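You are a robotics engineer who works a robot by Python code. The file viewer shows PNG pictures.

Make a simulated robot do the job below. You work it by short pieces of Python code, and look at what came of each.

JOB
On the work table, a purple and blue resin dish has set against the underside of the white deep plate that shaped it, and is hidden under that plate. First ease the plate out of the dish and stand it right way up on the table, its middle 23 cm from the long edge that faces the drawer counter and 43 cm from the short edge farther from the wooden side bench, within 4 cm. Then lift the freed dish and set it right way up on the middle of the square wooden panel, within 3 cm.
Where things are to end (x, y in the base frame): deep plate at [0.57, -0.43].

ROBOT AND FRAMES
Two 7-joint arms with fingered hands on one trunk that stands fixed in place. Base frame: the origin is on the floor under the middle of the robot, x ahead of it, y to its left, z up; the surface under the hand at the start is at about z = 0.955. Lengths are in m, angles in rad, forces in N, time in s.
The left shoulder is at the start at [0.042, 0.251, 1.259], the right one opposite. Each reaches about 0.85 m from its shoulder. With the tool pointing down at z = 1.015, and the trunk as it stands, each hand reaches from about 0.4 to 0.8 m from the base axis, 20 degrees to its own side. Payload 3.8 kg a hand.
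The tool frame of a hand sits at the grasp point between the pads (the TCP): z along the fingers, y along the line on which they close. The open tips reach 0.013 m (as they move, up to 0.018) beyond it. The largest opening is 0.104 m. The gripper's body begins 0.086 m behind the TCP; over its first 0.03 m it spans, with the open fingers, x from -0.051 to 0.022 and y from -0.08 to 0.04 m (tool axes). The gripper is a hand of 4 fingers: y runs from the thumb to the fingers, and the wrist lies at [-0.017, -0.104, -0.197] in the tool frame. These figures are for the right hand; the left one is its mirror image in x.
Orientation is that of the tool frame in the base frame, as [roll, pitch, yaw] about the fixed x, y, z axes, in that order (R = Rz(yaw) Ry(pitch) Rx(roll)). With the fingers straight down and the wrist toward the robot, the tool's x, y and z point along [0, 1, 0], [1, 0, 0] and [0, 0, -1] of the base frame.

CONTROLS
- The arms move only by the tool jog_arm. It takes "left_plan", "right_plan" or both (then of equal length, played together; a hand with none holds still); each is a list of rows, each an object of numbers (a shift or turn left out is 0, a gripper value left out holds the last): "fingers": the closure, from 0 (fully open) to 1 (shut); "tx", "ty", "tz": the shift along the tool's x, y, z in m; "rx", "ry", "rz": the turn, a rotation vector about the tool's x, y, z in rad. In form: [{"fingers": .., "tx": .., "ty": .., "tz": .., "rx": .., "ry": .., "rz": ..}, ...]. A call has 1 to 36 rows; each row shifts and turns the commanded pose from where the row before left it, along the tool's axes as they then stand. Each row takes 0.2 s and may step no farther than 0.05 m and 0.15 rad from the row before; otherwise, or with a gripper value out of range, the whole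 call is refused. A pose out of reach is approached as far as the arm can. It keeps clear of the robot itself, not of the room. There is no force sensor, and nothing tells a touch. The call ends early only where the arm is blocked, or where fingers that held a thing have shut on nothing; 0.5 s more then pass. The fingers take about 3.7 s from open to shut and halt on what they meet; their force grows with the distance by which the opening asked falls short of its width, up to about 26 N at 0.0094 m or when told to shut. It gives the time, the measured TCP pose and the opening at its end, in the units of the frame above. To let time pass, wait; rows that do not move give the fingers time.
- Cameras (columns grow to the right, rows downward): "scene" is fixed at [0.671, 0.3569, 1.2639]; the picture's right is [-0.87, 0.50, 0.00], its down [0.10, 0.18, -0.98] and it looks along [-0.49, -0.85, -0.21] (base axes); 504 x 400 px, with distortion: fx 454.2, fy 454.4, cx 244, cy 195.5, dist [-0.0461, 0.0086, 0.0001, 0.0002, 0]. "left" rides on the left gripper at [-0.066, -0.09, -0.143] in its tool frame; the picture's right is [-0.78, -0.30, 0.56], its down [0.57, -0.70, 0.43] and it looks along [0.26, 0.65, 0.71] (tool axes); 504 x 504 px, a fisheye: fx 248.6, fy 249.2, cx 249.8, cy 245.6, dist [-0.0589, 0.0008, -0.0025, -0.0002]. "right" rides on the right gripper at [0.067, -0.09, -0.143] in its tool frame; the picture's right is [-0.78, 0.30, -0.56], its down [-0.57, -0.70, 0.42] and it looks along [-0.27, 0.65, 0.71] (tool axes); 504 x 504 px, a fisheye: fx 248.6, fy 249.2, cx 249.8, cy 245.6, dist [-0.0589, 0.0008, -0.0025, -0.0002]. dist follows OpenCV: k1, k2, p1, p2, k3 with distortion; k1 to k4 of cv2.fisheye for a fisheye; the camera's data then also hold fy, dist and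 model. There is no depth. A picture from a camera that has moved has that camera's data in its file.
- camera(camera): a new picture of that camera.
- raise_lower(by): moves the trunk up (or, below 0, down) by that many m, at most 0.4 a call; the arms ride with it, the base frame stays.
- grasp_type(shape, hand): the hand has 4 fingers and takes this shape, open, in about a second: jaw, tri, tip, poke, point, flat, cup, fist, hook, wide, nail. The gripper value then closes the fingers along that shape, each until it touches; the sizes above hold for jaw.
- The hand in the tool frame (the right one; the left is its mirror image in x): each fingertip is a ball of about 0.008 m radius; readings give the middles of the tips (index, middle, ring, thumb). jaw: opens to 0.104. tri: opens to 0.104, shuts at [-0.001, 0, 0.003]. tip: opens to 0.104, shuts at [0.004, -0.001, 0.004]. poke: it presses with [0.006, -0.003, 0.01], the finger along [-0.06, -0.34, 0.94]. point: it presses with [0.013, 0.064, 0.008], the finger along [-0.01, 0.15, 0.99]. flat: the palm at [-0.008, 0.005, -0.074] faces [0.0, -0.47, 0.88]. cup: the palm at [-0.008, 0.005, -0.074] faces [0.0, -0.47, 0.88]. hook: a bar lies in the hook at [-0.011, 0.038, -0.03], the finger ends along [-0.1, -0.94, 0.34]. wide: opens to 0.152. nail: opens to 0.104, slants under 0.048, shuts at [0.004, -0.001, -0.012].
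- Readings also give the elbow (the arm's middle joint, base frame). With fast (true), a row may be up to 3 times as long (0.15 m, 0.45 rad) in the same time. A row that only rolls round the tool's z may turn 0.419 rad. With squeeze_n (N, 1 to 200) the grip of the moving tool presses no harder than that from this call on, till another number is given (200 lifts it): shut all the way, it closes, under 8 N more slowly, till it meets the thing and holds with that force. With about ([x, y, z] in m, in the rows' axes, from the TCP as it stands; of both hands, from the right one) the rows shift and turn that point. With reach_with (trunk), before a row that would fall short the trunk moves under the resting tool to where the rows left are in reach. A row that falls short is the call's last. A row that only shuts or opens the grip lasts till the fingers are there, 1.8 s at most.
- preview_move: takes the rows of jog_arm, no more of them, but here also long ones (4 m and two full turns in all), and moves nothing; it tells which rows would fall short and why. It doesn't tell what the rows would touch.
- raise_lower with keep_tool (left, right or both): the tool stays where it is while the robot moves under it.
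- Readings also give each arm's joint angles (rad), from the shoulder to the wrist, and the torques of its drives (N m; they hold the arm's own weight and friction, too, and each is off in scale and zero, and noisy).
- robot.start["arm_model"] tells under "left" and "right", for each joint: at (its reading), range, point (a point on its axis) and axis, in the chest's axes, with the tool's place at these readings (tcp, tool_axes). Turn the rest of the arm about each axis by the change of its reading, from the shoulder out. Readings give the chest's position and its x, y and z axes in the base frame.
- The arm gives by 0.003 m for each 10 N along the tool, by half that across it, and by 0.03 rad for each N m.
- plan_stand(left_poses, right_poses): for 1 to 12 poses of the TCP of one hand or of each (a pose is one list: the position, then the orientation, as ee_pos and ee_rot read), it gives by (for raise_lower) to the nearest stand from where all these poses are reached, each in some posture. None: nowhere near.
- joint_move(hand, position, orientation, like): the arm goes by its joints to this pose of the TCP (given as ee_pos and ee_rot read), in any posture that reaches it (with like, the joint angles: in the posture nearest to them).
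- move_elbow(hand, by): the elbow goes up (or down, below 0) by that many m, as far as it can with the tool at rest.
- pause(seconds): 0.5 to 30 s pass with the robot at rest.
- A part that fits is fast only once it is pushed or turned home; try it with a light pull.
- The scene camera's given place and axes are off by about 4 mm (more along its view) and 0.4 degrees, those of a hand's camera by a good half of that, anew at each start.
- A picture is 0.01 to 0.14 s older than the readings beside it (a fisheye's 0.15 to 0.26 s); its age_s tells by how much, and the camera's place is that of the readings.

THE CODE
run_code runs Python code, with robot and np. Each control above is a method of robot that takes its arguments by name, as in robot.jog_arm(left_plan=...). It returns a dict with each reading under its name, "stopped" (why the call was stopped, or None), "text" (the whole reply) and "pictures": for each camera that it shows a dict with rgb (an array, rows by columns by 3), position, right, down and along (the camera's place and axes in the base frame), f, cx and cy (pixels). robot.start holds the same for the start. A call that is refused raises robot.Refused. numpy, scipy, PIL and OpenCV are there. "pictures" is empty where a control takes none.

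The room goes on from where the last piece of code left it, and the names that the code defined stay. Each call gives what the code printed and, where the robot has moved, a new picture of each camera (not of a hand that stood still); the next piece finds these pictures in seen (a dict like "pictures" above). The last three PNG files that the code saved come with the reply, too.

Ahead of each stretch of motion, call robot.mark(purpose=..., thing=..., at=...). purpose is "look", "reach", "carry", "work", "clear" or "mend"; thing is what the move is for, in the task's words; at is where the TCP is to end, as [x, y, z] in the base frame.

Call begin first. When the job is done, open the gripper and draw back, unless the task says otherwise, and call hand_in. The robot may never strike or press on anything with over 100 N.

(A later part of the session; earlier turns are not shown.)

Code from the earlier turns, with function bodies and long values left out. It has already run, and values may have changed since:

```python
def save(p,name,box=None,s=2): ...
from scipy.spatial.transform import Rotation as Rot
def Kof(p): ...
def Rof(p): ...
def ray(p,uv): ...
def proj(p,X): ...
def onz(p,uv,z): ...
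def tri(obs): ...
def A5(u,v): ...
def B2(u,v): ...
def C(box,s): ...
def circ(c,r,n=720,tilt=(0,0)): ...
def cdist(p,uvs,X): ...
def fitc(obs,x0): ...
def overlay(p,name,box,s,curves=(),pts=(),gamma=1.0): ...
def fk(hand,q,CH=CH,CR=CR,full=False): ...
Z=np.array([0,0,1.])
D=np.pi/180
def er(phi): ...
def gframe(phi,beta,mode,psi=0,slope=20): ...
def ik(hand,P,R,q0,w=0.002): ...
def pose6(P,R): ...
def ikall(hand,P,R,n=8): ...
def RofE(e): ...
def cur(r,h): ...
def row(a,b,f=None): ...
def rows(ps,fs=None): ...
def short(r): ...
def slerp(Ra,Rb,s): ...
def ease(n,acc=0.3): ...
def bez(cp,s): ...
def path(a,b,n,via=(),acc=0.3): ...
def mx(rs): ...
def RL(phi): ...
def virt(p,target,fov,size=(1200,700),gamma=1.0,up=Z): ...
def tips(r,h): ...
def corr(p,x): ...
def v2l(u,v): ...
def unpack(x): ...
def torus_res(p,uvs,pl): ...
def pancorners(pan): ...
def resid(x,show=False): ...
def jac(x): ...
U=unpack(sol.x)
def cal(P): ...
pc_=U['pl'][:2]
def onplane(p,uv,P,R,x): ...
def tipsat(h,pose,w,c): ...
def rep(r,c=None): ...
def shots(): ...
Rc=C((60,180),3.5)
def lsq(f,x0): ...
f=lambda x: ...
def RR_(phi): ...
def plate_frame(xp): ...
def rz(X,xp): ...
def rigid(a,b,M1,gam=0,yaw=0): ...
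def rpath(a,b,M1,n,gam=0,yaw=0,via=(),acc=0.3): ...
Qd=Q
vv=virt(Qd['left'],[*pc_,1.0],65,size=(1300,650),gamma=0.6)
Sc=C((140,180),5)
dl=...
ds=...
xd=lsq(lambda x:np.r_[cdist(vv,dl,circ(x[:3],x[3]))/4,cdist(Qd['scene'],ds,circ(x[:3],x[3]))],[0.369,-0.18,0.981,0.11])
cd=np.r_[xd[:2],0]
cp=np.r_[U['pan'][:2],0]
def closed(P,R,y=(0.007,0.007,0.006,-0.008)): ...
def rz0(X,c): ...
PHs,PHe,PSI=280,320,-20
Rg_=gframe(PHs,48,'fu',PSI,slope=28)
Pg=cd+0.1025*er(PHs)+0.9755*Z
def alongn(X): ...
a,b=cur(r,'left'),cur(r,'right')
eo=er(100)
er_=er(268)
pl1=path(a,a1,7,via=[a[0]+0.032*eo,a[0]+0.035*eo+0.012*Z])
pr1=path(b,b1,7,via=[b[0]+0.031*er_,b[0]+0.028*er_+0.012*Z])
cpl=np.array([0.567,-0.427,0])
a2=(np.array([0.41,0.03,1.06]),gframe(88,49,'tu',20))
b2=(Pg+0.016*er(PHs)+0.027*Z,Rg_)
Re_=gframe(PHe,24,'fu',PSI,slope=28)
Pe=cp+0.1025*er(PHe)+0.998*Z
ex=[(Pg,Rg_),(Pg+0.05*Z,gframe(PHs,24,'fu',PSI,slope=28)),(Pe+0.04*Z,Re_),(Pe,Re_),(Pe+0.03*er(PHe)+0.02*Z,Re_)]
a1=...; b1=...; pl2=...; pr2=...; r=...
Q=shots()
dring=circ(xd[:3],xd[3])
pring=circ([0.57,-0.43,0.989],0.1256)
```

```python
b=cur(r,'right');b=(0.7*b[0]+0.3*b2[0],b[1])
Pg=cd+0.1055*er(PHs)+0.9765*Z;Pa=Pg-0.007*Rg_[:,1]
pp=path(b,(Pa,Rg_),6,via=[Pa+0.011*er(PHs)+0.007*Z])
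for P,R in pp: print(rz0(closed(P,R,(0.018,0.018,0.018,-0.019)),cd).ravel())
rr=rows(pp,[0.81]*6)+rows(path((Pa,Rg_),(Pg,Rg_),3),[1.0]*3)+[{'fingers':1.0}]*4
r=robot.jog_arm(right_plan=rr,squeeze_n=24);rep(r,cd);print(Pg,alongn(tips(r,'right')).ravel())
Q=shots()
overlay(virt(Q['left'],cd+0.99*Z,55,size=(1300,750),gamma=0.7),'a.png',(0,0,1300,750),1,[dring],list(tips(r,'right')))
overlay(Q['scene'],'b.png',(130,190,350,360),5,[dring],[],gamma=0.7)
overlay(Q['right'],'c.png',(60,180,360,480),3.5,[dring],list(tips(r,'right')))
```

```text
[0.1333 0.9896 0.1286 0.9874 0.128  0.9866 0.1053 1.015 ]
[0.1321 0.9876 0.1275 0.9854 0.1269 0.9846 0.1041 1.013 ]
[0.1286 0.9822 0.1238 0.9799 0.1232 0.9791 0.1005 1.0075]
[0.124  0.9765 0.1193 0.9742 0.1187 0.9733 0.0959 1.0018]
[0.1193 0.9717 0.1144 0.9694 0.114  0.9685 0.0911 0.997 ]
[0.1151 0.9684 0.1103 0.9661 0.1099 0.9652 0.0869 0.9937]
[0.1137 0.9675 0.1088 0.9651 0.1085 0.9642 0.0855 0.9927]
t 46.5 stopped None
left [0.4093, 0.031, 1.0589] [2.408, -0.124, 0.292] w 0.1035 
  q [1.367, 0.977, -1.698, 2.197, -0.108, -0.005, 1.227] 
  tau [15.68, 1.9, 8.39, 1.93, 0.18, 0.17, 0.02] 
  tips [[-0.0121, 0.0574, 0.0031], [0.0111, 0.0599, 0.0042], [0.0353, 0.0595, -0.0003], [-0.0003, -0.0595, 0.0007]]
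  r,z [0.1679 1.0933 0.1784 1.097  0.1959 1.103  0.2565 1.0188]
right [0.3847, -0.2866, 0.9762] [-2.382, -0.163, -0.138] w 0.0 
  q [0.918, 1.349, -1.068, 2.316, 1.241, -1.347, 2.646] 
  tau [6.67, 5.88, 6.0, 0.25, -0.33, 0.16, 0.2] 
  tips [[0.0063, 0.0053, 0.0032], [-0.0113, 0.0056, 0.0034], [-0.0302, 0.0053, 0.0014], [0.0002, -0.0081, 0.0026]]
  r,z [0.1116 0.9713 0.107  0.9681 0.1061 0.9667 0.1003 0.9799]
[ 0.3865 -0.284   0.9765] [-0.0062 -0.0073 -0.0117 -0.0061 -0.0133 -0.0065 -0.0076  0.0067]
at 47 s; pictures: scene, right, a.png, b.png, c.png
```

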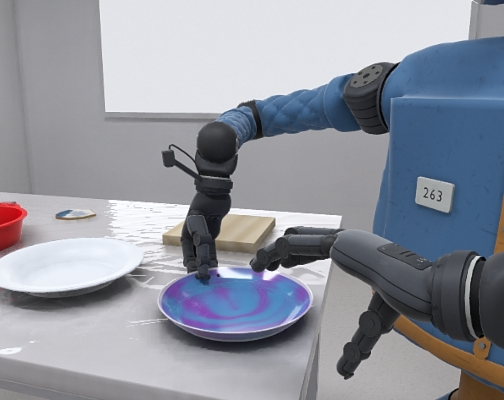

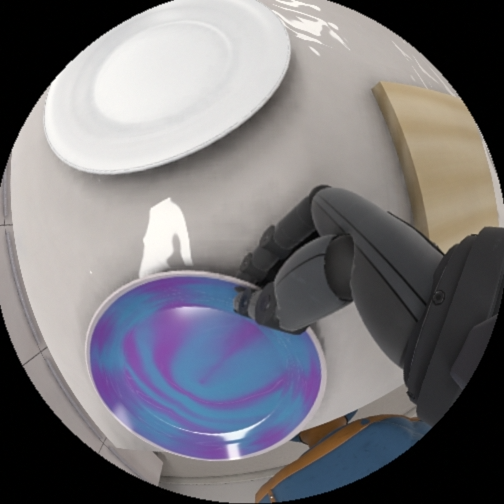

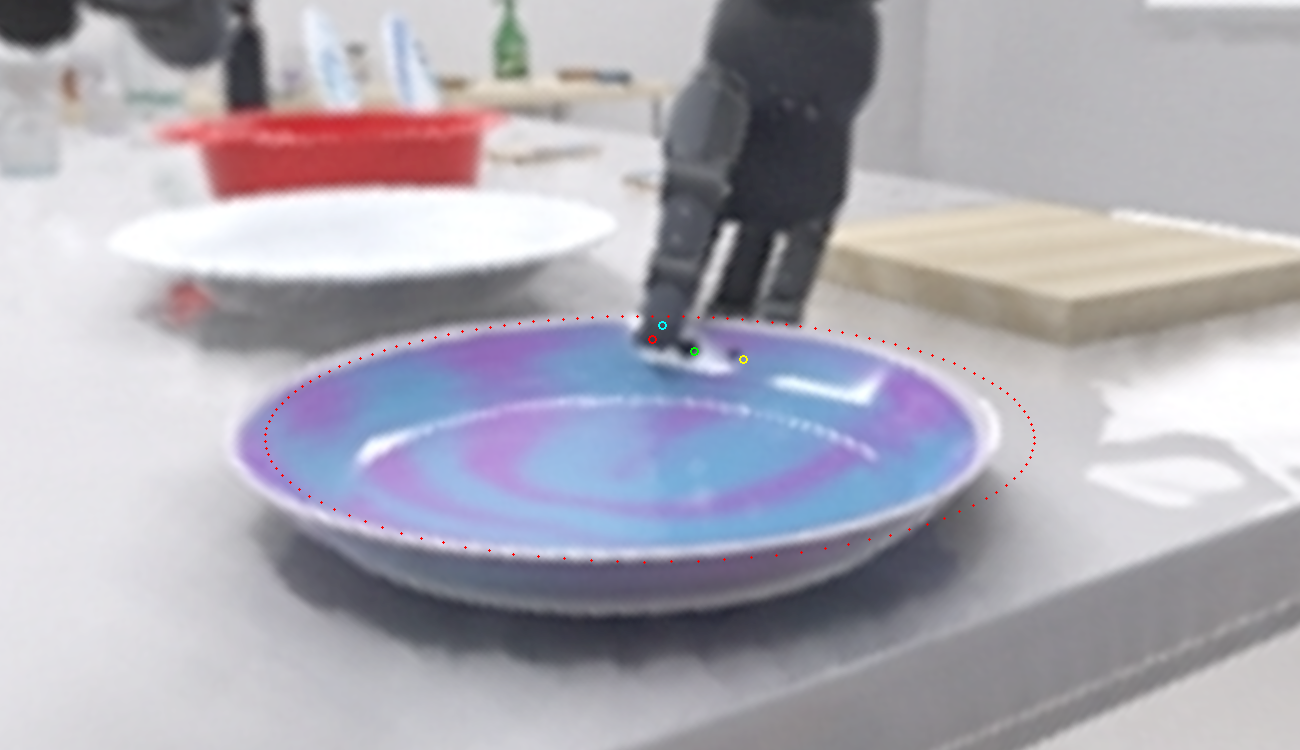

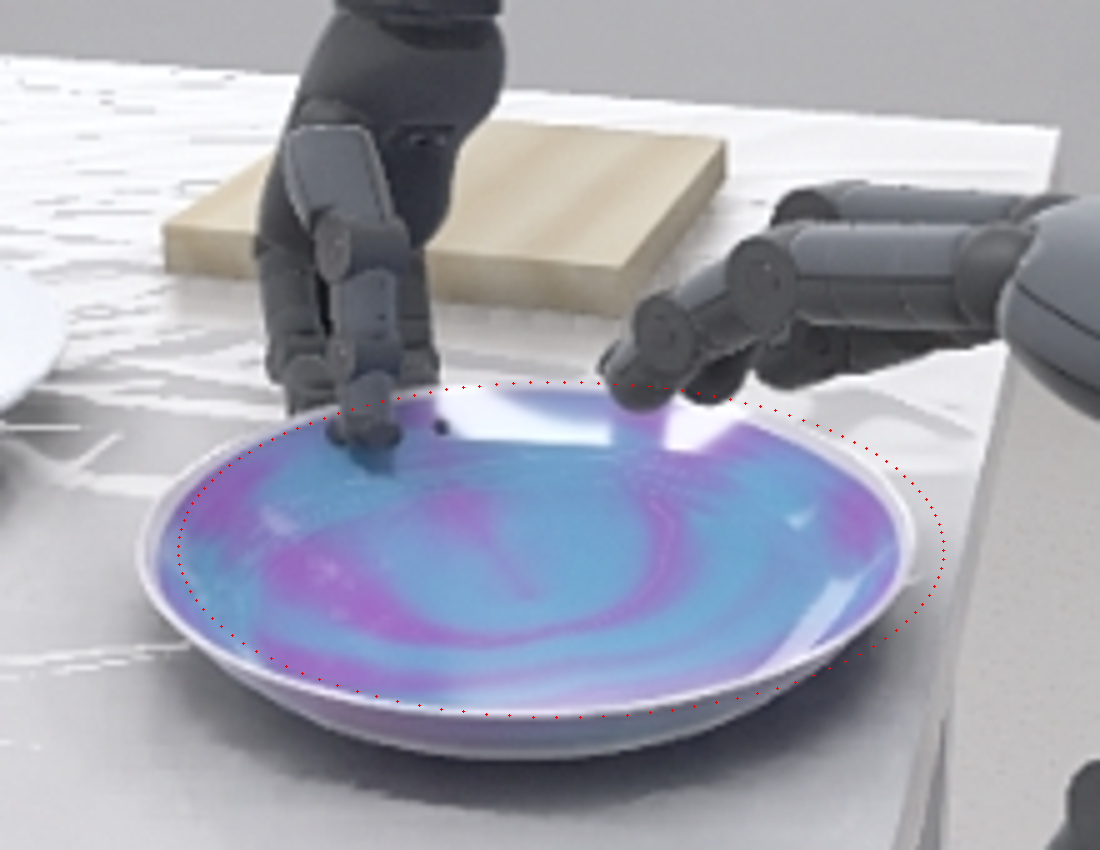

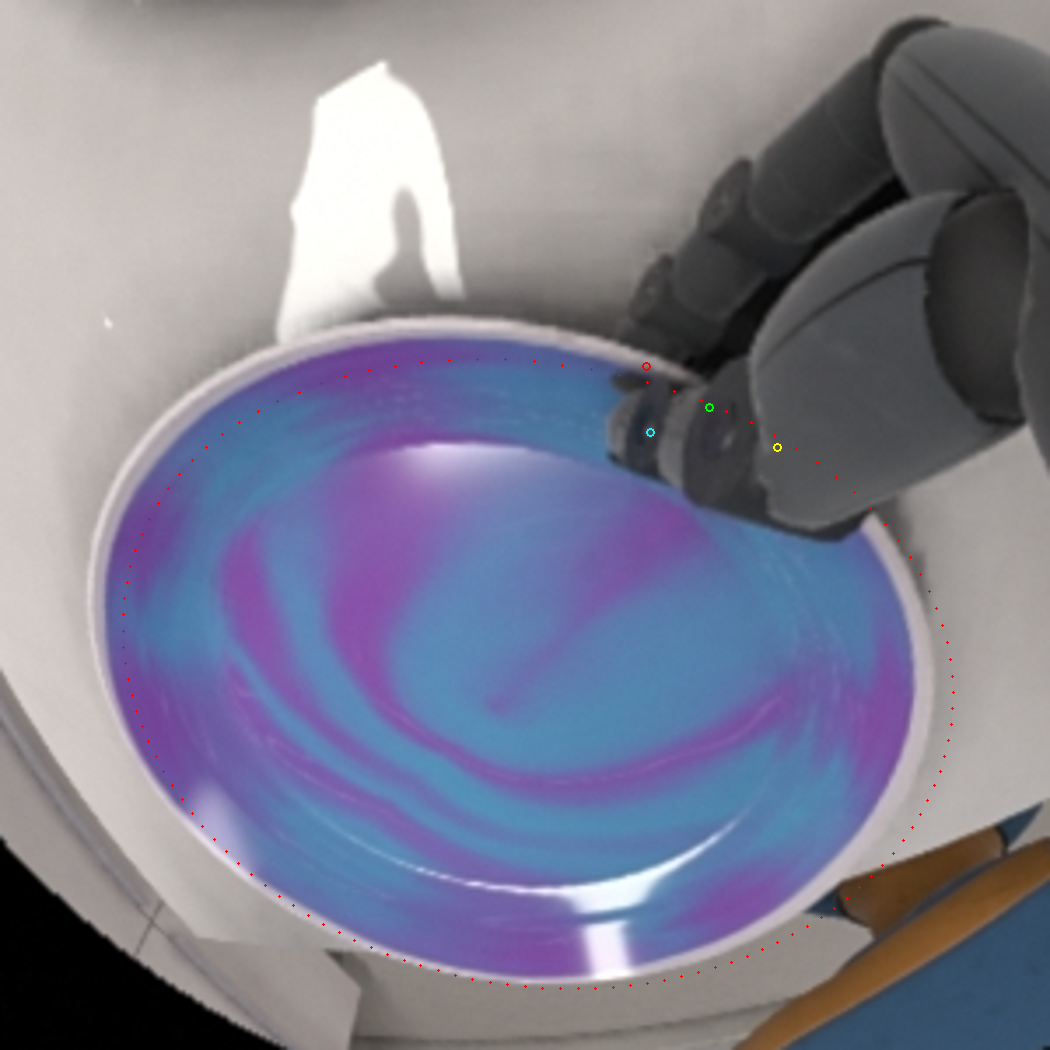

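```python
robot.mark(purpose='carry',thing='resin dish',at=list(map(float,Pe)))
b=cur(r,'right');tax=er(276+90)
def pitch(R,deg,ax): return Rot.from_rotvec(ax*deg*D).as_matrix()@R
R1=pitch(b[1],9,tax);print(b[1][:,2],R1[:,2])
assert R1[2,2]>b[1][2,2]
r=robot.jog_arm(right_plan=rows(path(b,(b[0]+0.035*Z,R1),7)));rep(r,cd)
Q=shots()
overlay(virt(Q['left'],cd+1.0*Z,55,size=(1300,750),gamma=0.7),'a.png',(0,0,1300,750),1,[],list(tips(r,'right')))
overlay(Q['scene'],'b.png',(130,190,350,360),5,[],[],gamma=0.7)
overlay(Q['right'],'c.png',(60,180,360,480),3.5,[],list(tips(r,'right')))
```

```text
[ 0.2113  0.6659 -0.7155] [ 0.2004  0.7694 -0.6066]
t 48.3 stopped None
left [0.4093, 0.0308, 1.059] [2.408, -0.124, 0.29] w 0.1035 
  q [1.367, 0.977, -1.698, 2.199, -0.108, -0.005, 1.227] 
  tau [15.42, 2.04, 8.43, 1.82, 0.23, 0.17, 0.09] 
  tips [[-0.0121, 0.0574, 0.0031], [0.0111, 0.0599, 0.0042], [0.0353, 0.0595, -0.0003], [-0.0003, -0.0595, 0.0007]]
  r,z [0.1677 1.0934 0.1781 1.0971 0.1956 1.1031 0.2563 1.0189]
right [0.3848, -0.2868, 1.0113] [-2.231, -0.123, -0.161] w 0.0 
  q [0.932, 1.44, -1.004, 2.283, 1.475, -1.243, 2.525] 
  tau [7.79, 5.35, 7.63, -0.27, 0.05, 0.58, 0.16] 
  tips [[0.0065, 0.0065, 0.0039], [-0.0103, 0.0057, 0.0021], [-0.03, 0.0032, 0.0006], [0.0002, -0.0081, 0.0026]]
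  r,z [0.1113 1.0046 0.1072 1.0043 0.1042 1.0047 0.1012 1.0161]
at 48 s; pictures: scene, right, a.png, b.png, c.png
```

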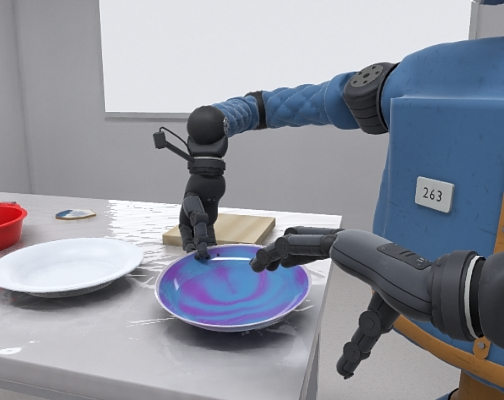

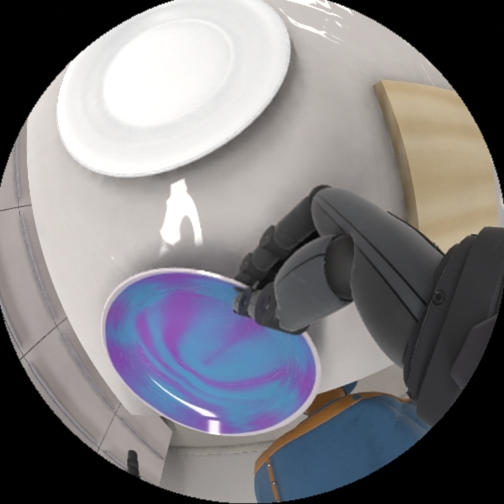

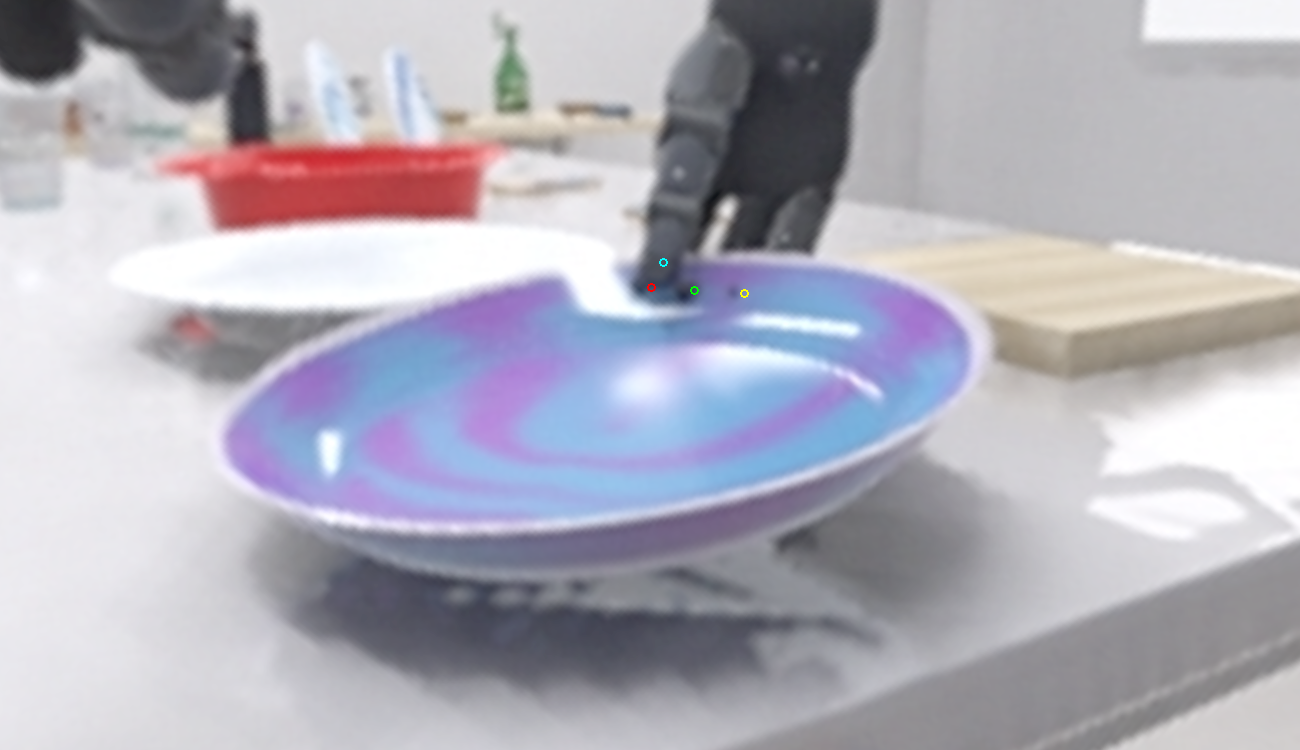

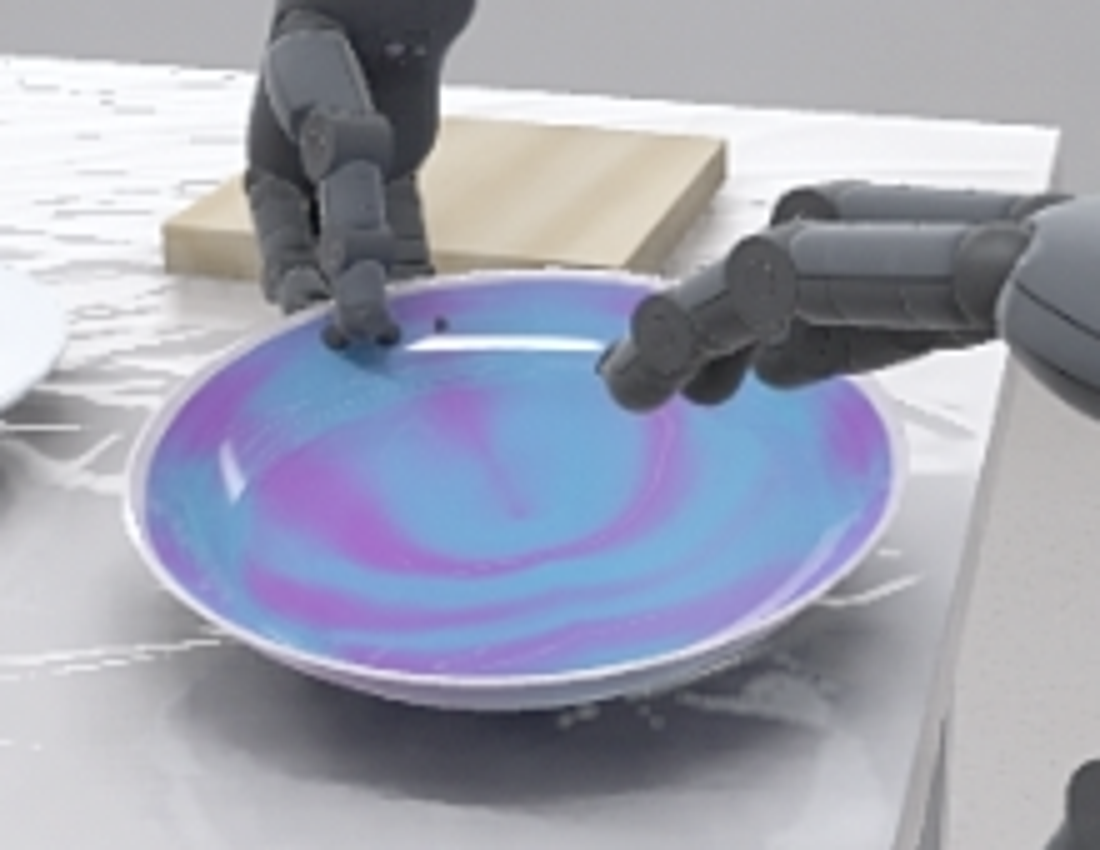

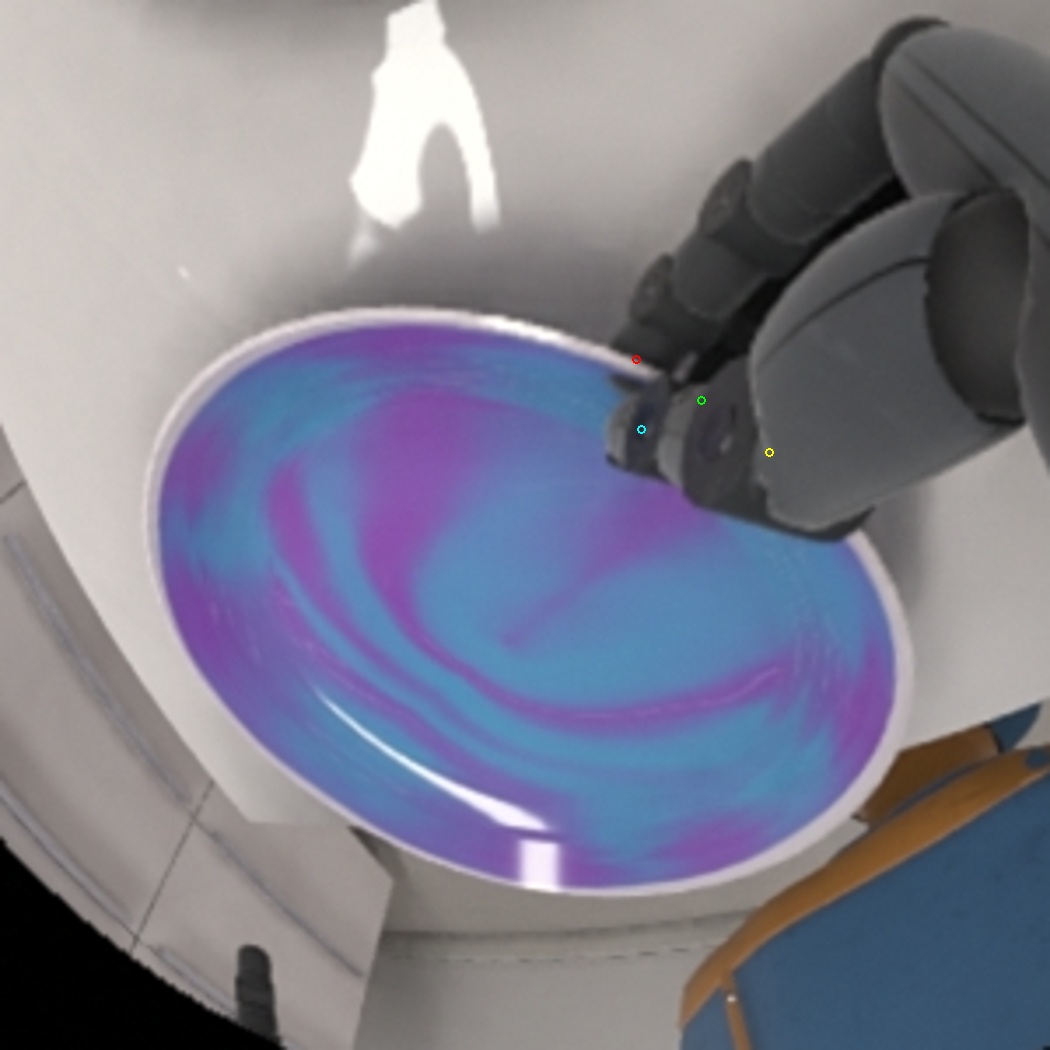

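```python
vv=virt(Q['left'],cd+1.0*Z,55,size=(1300,750),gamma=0.7);Sd=C((130,190),5)
dl=[(209,445),(240,385),(320,332),(420,296),(720,254),(820,256),(900,272),(965,305),(991,345),(970,392),(900,442),(780,488),(620,524),(480,535),(340,525),(250,494)]
ds=[Sd(*a) for a in [(124,505),(150,425),(220,355),(290,315),(450,277),(560,271),(650,279),(880,395),(909,470),(885,545),(800,615),(680,665),(500,688),(350,668),(230,620),(160,570)]]
uv=[Rc(*a) for a in [(143,510),(160,430),(215,362),(300,320),(400,305),(500,314),(590,342),(875,560),(905,620),(914,690),(890,770),(820,842),(720,884),(600,896),(470,872),(340,812),(230,715),(165,610)]]
xq=lsq(lambda x:np.r_[cdist(vv,dl,circ(x[:3],x[5],tilt=x[3:5]))/4,cdist(Q['scene'],ds,circ(x[:3],x[5],tilt=x[3:5])),cdist(Q['right'],uv,circ(x[:3],x[5],tilt=x[3:5]))],[0.38,-0.185,1.0,-0.1,-0.1,0.112])
def lowest(x):
    c,n=plate_frame(x);return c[2]-0.026*n[2]-0.083*np.hypot(n[0],n[1])
print('lowest',lowest(xq),'tips',rz(tips(r,'right'),xq).ravel())
```

```text
[ 0.3811 -0.1817  1.0058 -0.0917 -0.1075  0.1115] [-2.3 -0.8 -0.8 -0.3  0.9  0.5  1.2  2.6  2.3  0.8  0.  -0.3 -1.3 -1.6 -2.  -2.  -0.5  0.2 -0.3 -0.9 -0.3 -0.3 -0.3  0.8  0.5  0.2  1.1  1.1  1.4  2.3  2.8
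  1.4  1.   1.   0.8  0.1 -1.  -1.5 -0.5  1.3  0.2 -0.6 -1.6 -2.1 -1.9 -1.7 -0.7 -0.1  0.9  1.3]
lowest 0.968466565506974 tips [ 0.1071 -0.0116  0.1047 -0.0133  0.104  -0.0142  0.0987  0.0001]
at 48 s; pictures: none, as the robot has not moved
```

```python
b=cur(r,'right');c,n=plate_frame(xq)
lev=np.cross(n,Z);lev=lev/np.linalg.norm(lev)*np.arccos(n[2])
T=np.r_[cp[:2],1.022];YAW=42
pp=[b]
for s in ease(22,0.3):
    Gm=Rot.from_rotvec(Z*YAW*D*s).as_matrix()@Rot.from_rotvec(lev*np.sin(min(1,s/0.3)*np.pi/2)).as_matrix()
    cc=bez([c,c+[-0.015,-0.04,0.055],T+[0.025,0.06,0.035],T],s);pp.append((cc+Gm@(b[0]-c),Gm@b[1]))
    print(round(s,2),cc,round(np.linalg.norm(cc[:2]-cpl[:2])-0.237,3),pp[-1][0])
print(mx(rows(pp)))
pv=robot.preview_move(right_plan=rows(pp+[(pp[-1][0]-0.022*Z,pp[-1][1]),(pp[-1][0]+0.035*er(310),pp[-1][1])]));print(short(pv))
if 'every row is in reach' in pv['text']:
    robot.mark(purpose='carry',thing='resin dish',at=list(map(float,pp[-1][0]-0.019*Z)))
    r=robot.jog_arm(right_plan=rows(pp));rep(r,cp)
    Q=shots();ring=circ(T,0.1115)
    overlay(virt(Q['left'],cp+1.01*Z,35,size=(1300,750),gamma=0.7),'a.png',(0,0,1300,750),1,[ring],[])
    overlay(Q['scene'],'b.png',(130,150,310,280),7,[ring],[],gamma=0.7)
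    overlay(Q['right'],'c.png',(60,180,360,480),3.5,[ring],list(pancorners(U['pan'])))
```

```text
0.0 [ 0.3809 -0.1823  1.0066] 0.07 [ 0.3849 -0.2874  1.0118]
0.02 [ 0.3801 -0.1843  1.009 ] 0.069 [ 0.3853 -0.2894  1.0134]
0.04 [ 0.3786 -0.1881  1.0128] 0.067 [ 0.3856 -0.2932  1.0158]
0.08 [ 0.3758 -0.1946  1.0177] 0.064 [ 0.3854 -0.2995  1.0188]
0.12 [ 0.3714 -0.2047  1.0235] 0.059 [ 0.3845 -0.3092  1.0224]
0.18 [ 0.3649 -0.2195  1.0296] 0.053 [ 0.382  -0.3233  1.0264]
0.24 [ 0.3556 -0.2399  1.0357] 0.045 [ 0.3777 -0.3428  1.0308]
0.31 [ 0.3449 -0.2633  1.0405] 0.039 [ 0.3719 -0.365   1.0351]
0.37 [ 0.3331 -0.2888  1.0441] 0.035 [ 0.3649 -0.3891  1.0387]
0.44 [ 0.3206 -0.3159  1.0465] 0.033 [ 0.3571 -0.4145  1.0411]
0.5 [ 0.3077 -0.3437  1.0477] 0.035 [ 0.3488 -0.4405  1.0422]
0.56 [ 0.2946 -0.3719  1.0477] 0.041 [ 0.3402 -0.4666  1.0423]
0.63 [ 0.2817 -0.3996  1.0467] 0.05 [ 0.3318 -0.4921  1.0412]
0.69 [ 0.2693 -0.4264  1.0446] 0.061 [ 0.3237 -0.5164  1.0391]
0.76 [ 0.2577 -0.4516  1.0415] 0.073 [ 0.3163 -0.5389  1.036 ]
0.82 [ 0.2473 -0.4742  1.0375] 0.086 [ 0.31   -0.5587  1.0321]
0.88 [ 0.2396 -0.4913  1.0334] 0.097 [ 0.3056 -0.5732  1.028 ]
0.92 [ 0.2342 -0.5035  1.0297] 0.104 [ 0.3028 -0.5832  1.0242]
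0.96 [ 0.2305 -0.5118  1.0265] 0.11 [ 0.3011 -0.5898  1.021 ]
0.98 [ 0.2283 -0.517   1.024 ] 0.113 [ 0.3003 -0.5937  1.0186]
1.0 [ 0.2271 -0.5199  1.0225] 0.115 [ 0.2999 -0.5958  1.0171]
1.0 [ 0.2267 -0.5208  1.022 ] 0.116 [ 0.2998 -0.5964  1.0166]
(np.float64(0.02743113351125442), np.float64(0.05149806450955702))
every row is in reach
t 53.7 stopped None
left [0.4093, 0.0303, 1.059] [2.408, -0.124, 0.29] w 0.1035 
  q [1.365, 0.979, -1.696, 2.197, -0.11, -0.003, 1.227] 
  tau [15.47, 1.93, 8.37, 1.76, 0.2, 0.2, 0.04] 
  tips [[-0.0121, 0.0574, 0.0031], [0.0111, 0.0599, 0.0042], [0.0353, 0.0595, -0.0003], [-0.0003, -0.0595, 0.0007]]
  r,z [0.5346 1.0934 0.5464 1.0971 0.5639 1.1031 0.6194 1.0189]
right [0.3024, -0.595, 1.0172] [-2.108, -0.194, 0.554] w 0.0 
  q [0.923, 1.613, -1.101, 1.199, 2.053, -1.587, 0.524] 
  tau [4.94, 11.19, 7.13, -1.47, 0.63, -0.23, 0.14] 
  tips [[0.0065, 0.0065, 0.0039], [-0.0107, 0.0043, 0.0033], [-0.0295, 0.0025, -0.001], [-0.0003, -0.0091, 0.0032]]
  r,z [0.1081 1.011  0.1035 1.0099 0.1051 1.0099 0.0985 1.0232]
at 54 s; pictures: scene, right, a.png, b.png, c.png
```

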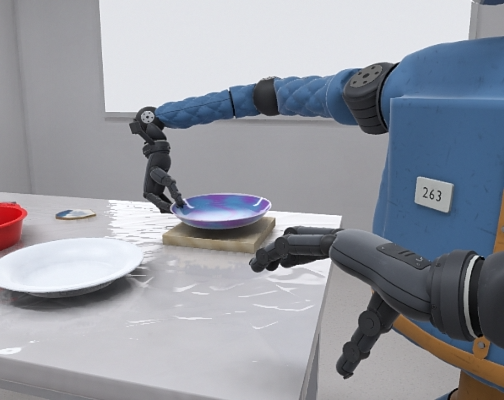

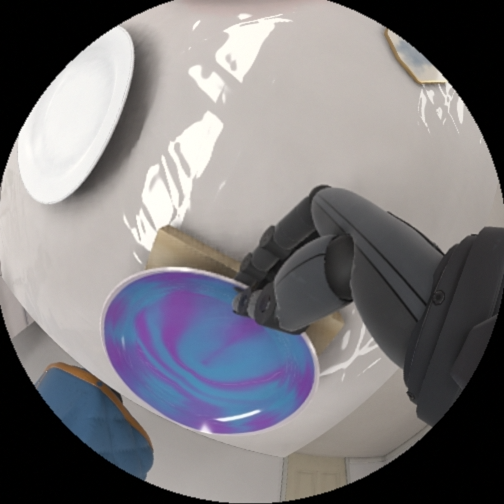

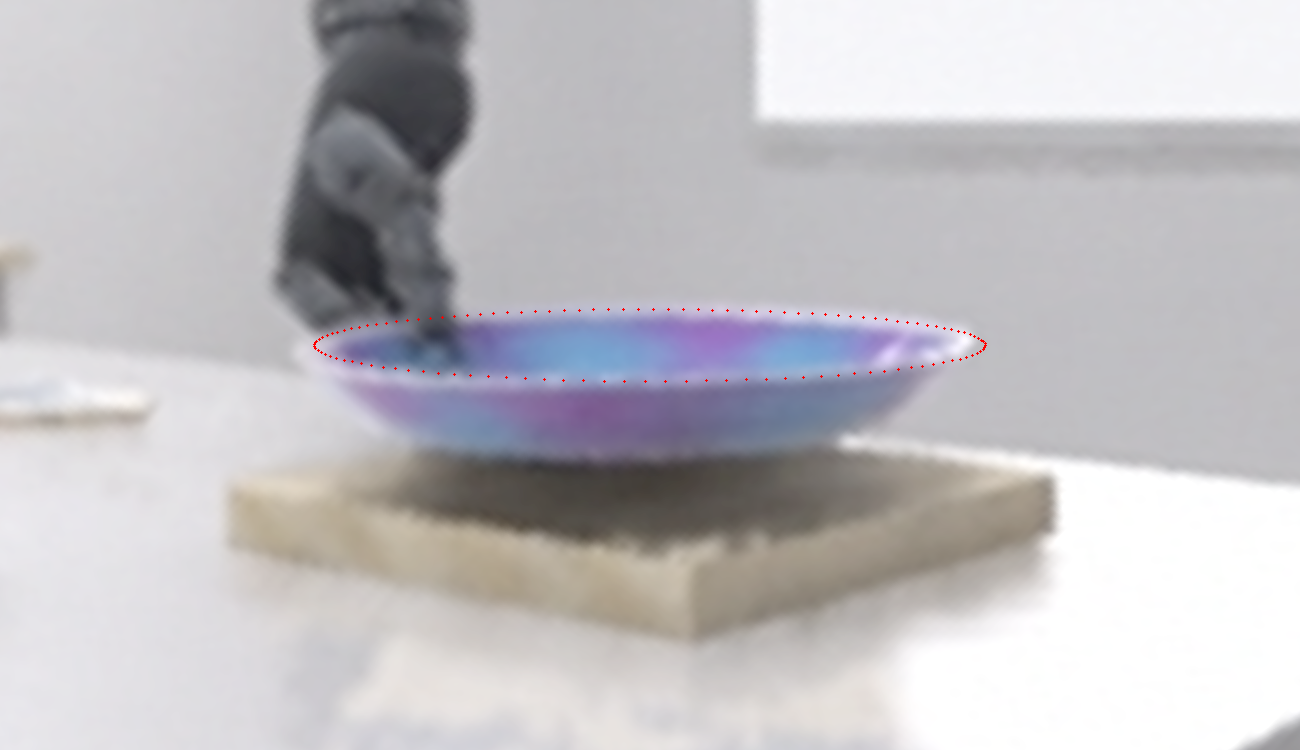

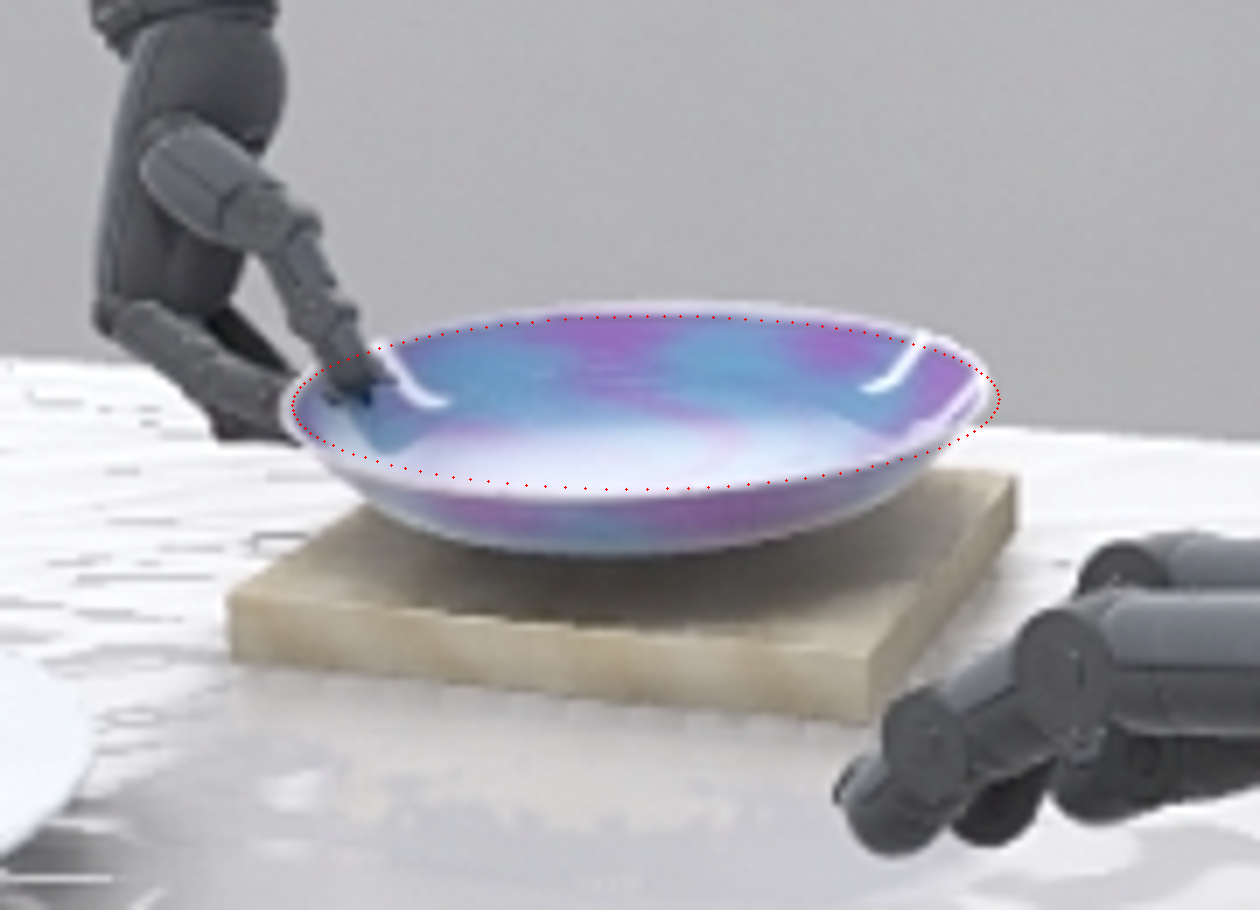

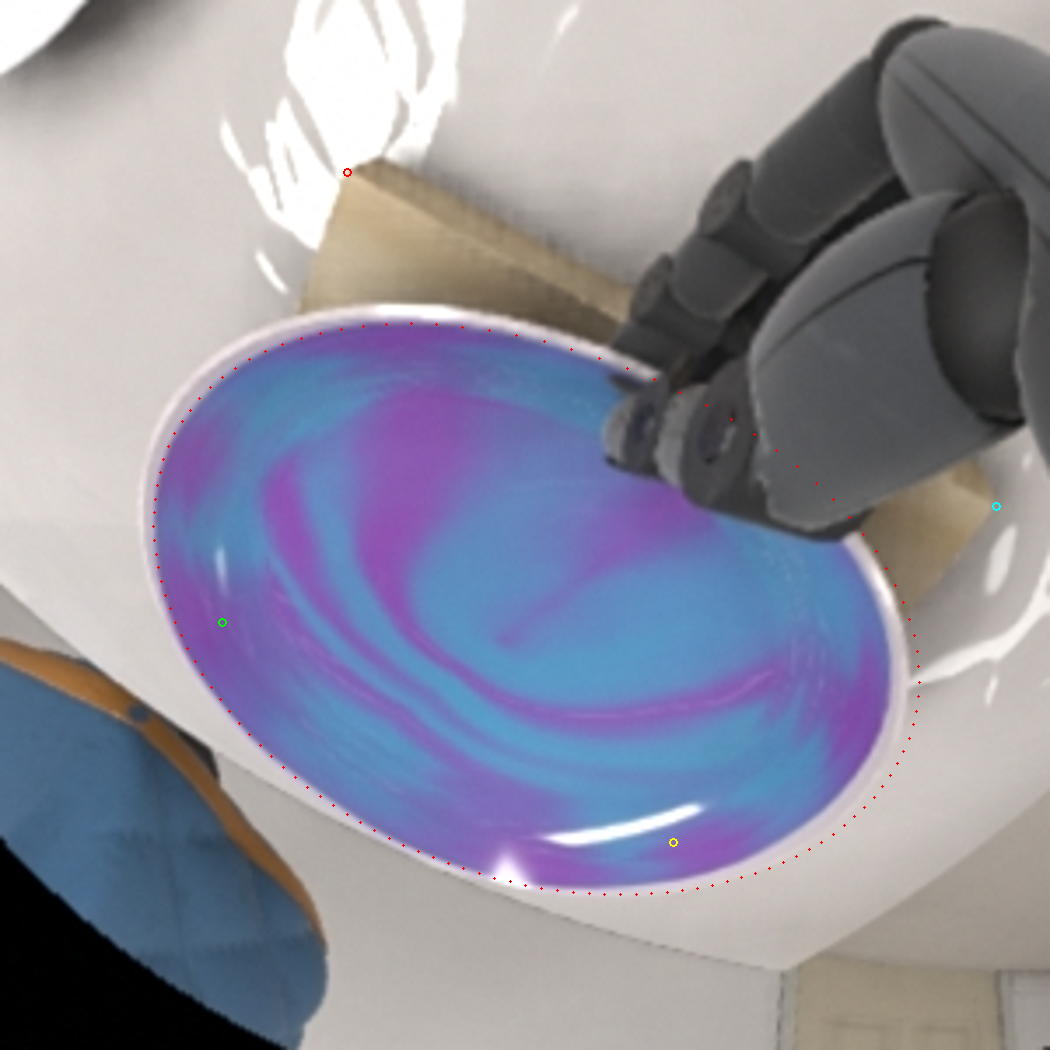

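```python
b=cur(r,'right');b1=(b[0]+[-0.003,0.0,-0.020],b[1])
r=robot.jog_arm(right_plan=rows(path(b,b1,5)));rep(r,cp)
Pout=b1[0]+0.04*er(312)+0.13*Z
robot.mark(purpose='clear',thing='resin dish',at=list(map(float,Pout)))
r=robot.jog_arm(right_plan=[{'fingers':0.87}]);rep(r,cp)
Q=shots();ring=circ([*cp[:2],1.003],0.1115)
overlay(virt(Q['left'],cp+1.01*Z,35,size=(1300,750),gamma=0.7),'a.png',(0,0,1300,750),1,[ring],[])
overlay(Q['scene'],'b.png',(130,150,310,280),7,[ring],[],gamma=0.7)
overlay(Q['right'],'c.png',(60,180,360,480),3.5,[ring],list(pancorners(U['pan'])))
```

```text
t 55.0 stopped None
left [0.4092, 0.0304, 1.0591] [2.408, -0.124, 0.29] w 0.1035 
  q [1.365, 0.977, -1.696, 2.197, -0.11, -0.003, 1.227] 
  tau [15.13, 2.19, 7.87, 1.63, 0.21, 0.15, -0.02] 
  tips [[-0.0121, 0.0574, 0.0031], [0.0111, 0.0599, 0.0042], [0.0353, 0.0595, -0.0003], [-0.0003, -0.0595, 0.0007]]
  r,z [0.5346 1.0935 0.5465 1.0972 0.564  1.1032 0.6195 1.019 ]
right [0.2982, -0.5951, 0.9964] [-2.107, -0.197, 0.553] w 0.0 
  q [0.888, 1.607, -1.136, 1.194, 2.08, -1.529, 0.494] 
  tau [4.52, 10.05, 6.16, -1.85, 0.05, -0.23, 0.05] 
  tips [[0.0067, 0.0049, 0.0037], [-0.0107, 0.0043, 0.0033], [-0.0307, 0.0038, -0.0011], [-0.0003, -0.0091, 0.0032]]
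  r,z [0.1044 0.9917 0.1009 0.989  0.104  0.9877 0.0956 1.0024]
t 56.5 stopped None
left [0.409, 0.0312, 1.0591] [2.407, -0.123, 0.29] w 0.1035 
  q [1.365, 0.977, -1.696, 2.196, -0.11, -0.003, 1.227] 
  tau [14.93, 1.86, 8.4, 1.43, 0.18, 0.26, 0.03] 
  tips [[-0.0121, 0.0574, 0.0031], [0.0111, 0.0599, 0.0042], [0.0353, 0.0595, -0.0003], [-0.0003, -0.0595, 0.0007]]
  r,z [0.5354 1.0935 0.5472 1.0972 0.5647 1.1032 0.6201 1.019 ]
right [0.2968, -0.5933, 0.9981] [-2.103, -0.188, 0.549] w 0.0146 
  q [0.89, 1.606, -1.131, 1.194, 2.073, -1.541, 0.503] 
  tau [3.92, 8.41, 5.06, -2.15, -0.62, 1.06, 0.03] 
  tips [[0.0086, 0.0137, 0.0044], [-0.011, 0.0129, 0.0022], [-0.0295, 0.0105, -0.0026], [-0.0002, -0.0168, 0.003]]
  r,z [0.1068 0.9859 0.104  0.984  0.1062 0.985  0.0894 1.0108]
at 57 s; pictures: scene, right, a.png, b.png, c.png
```

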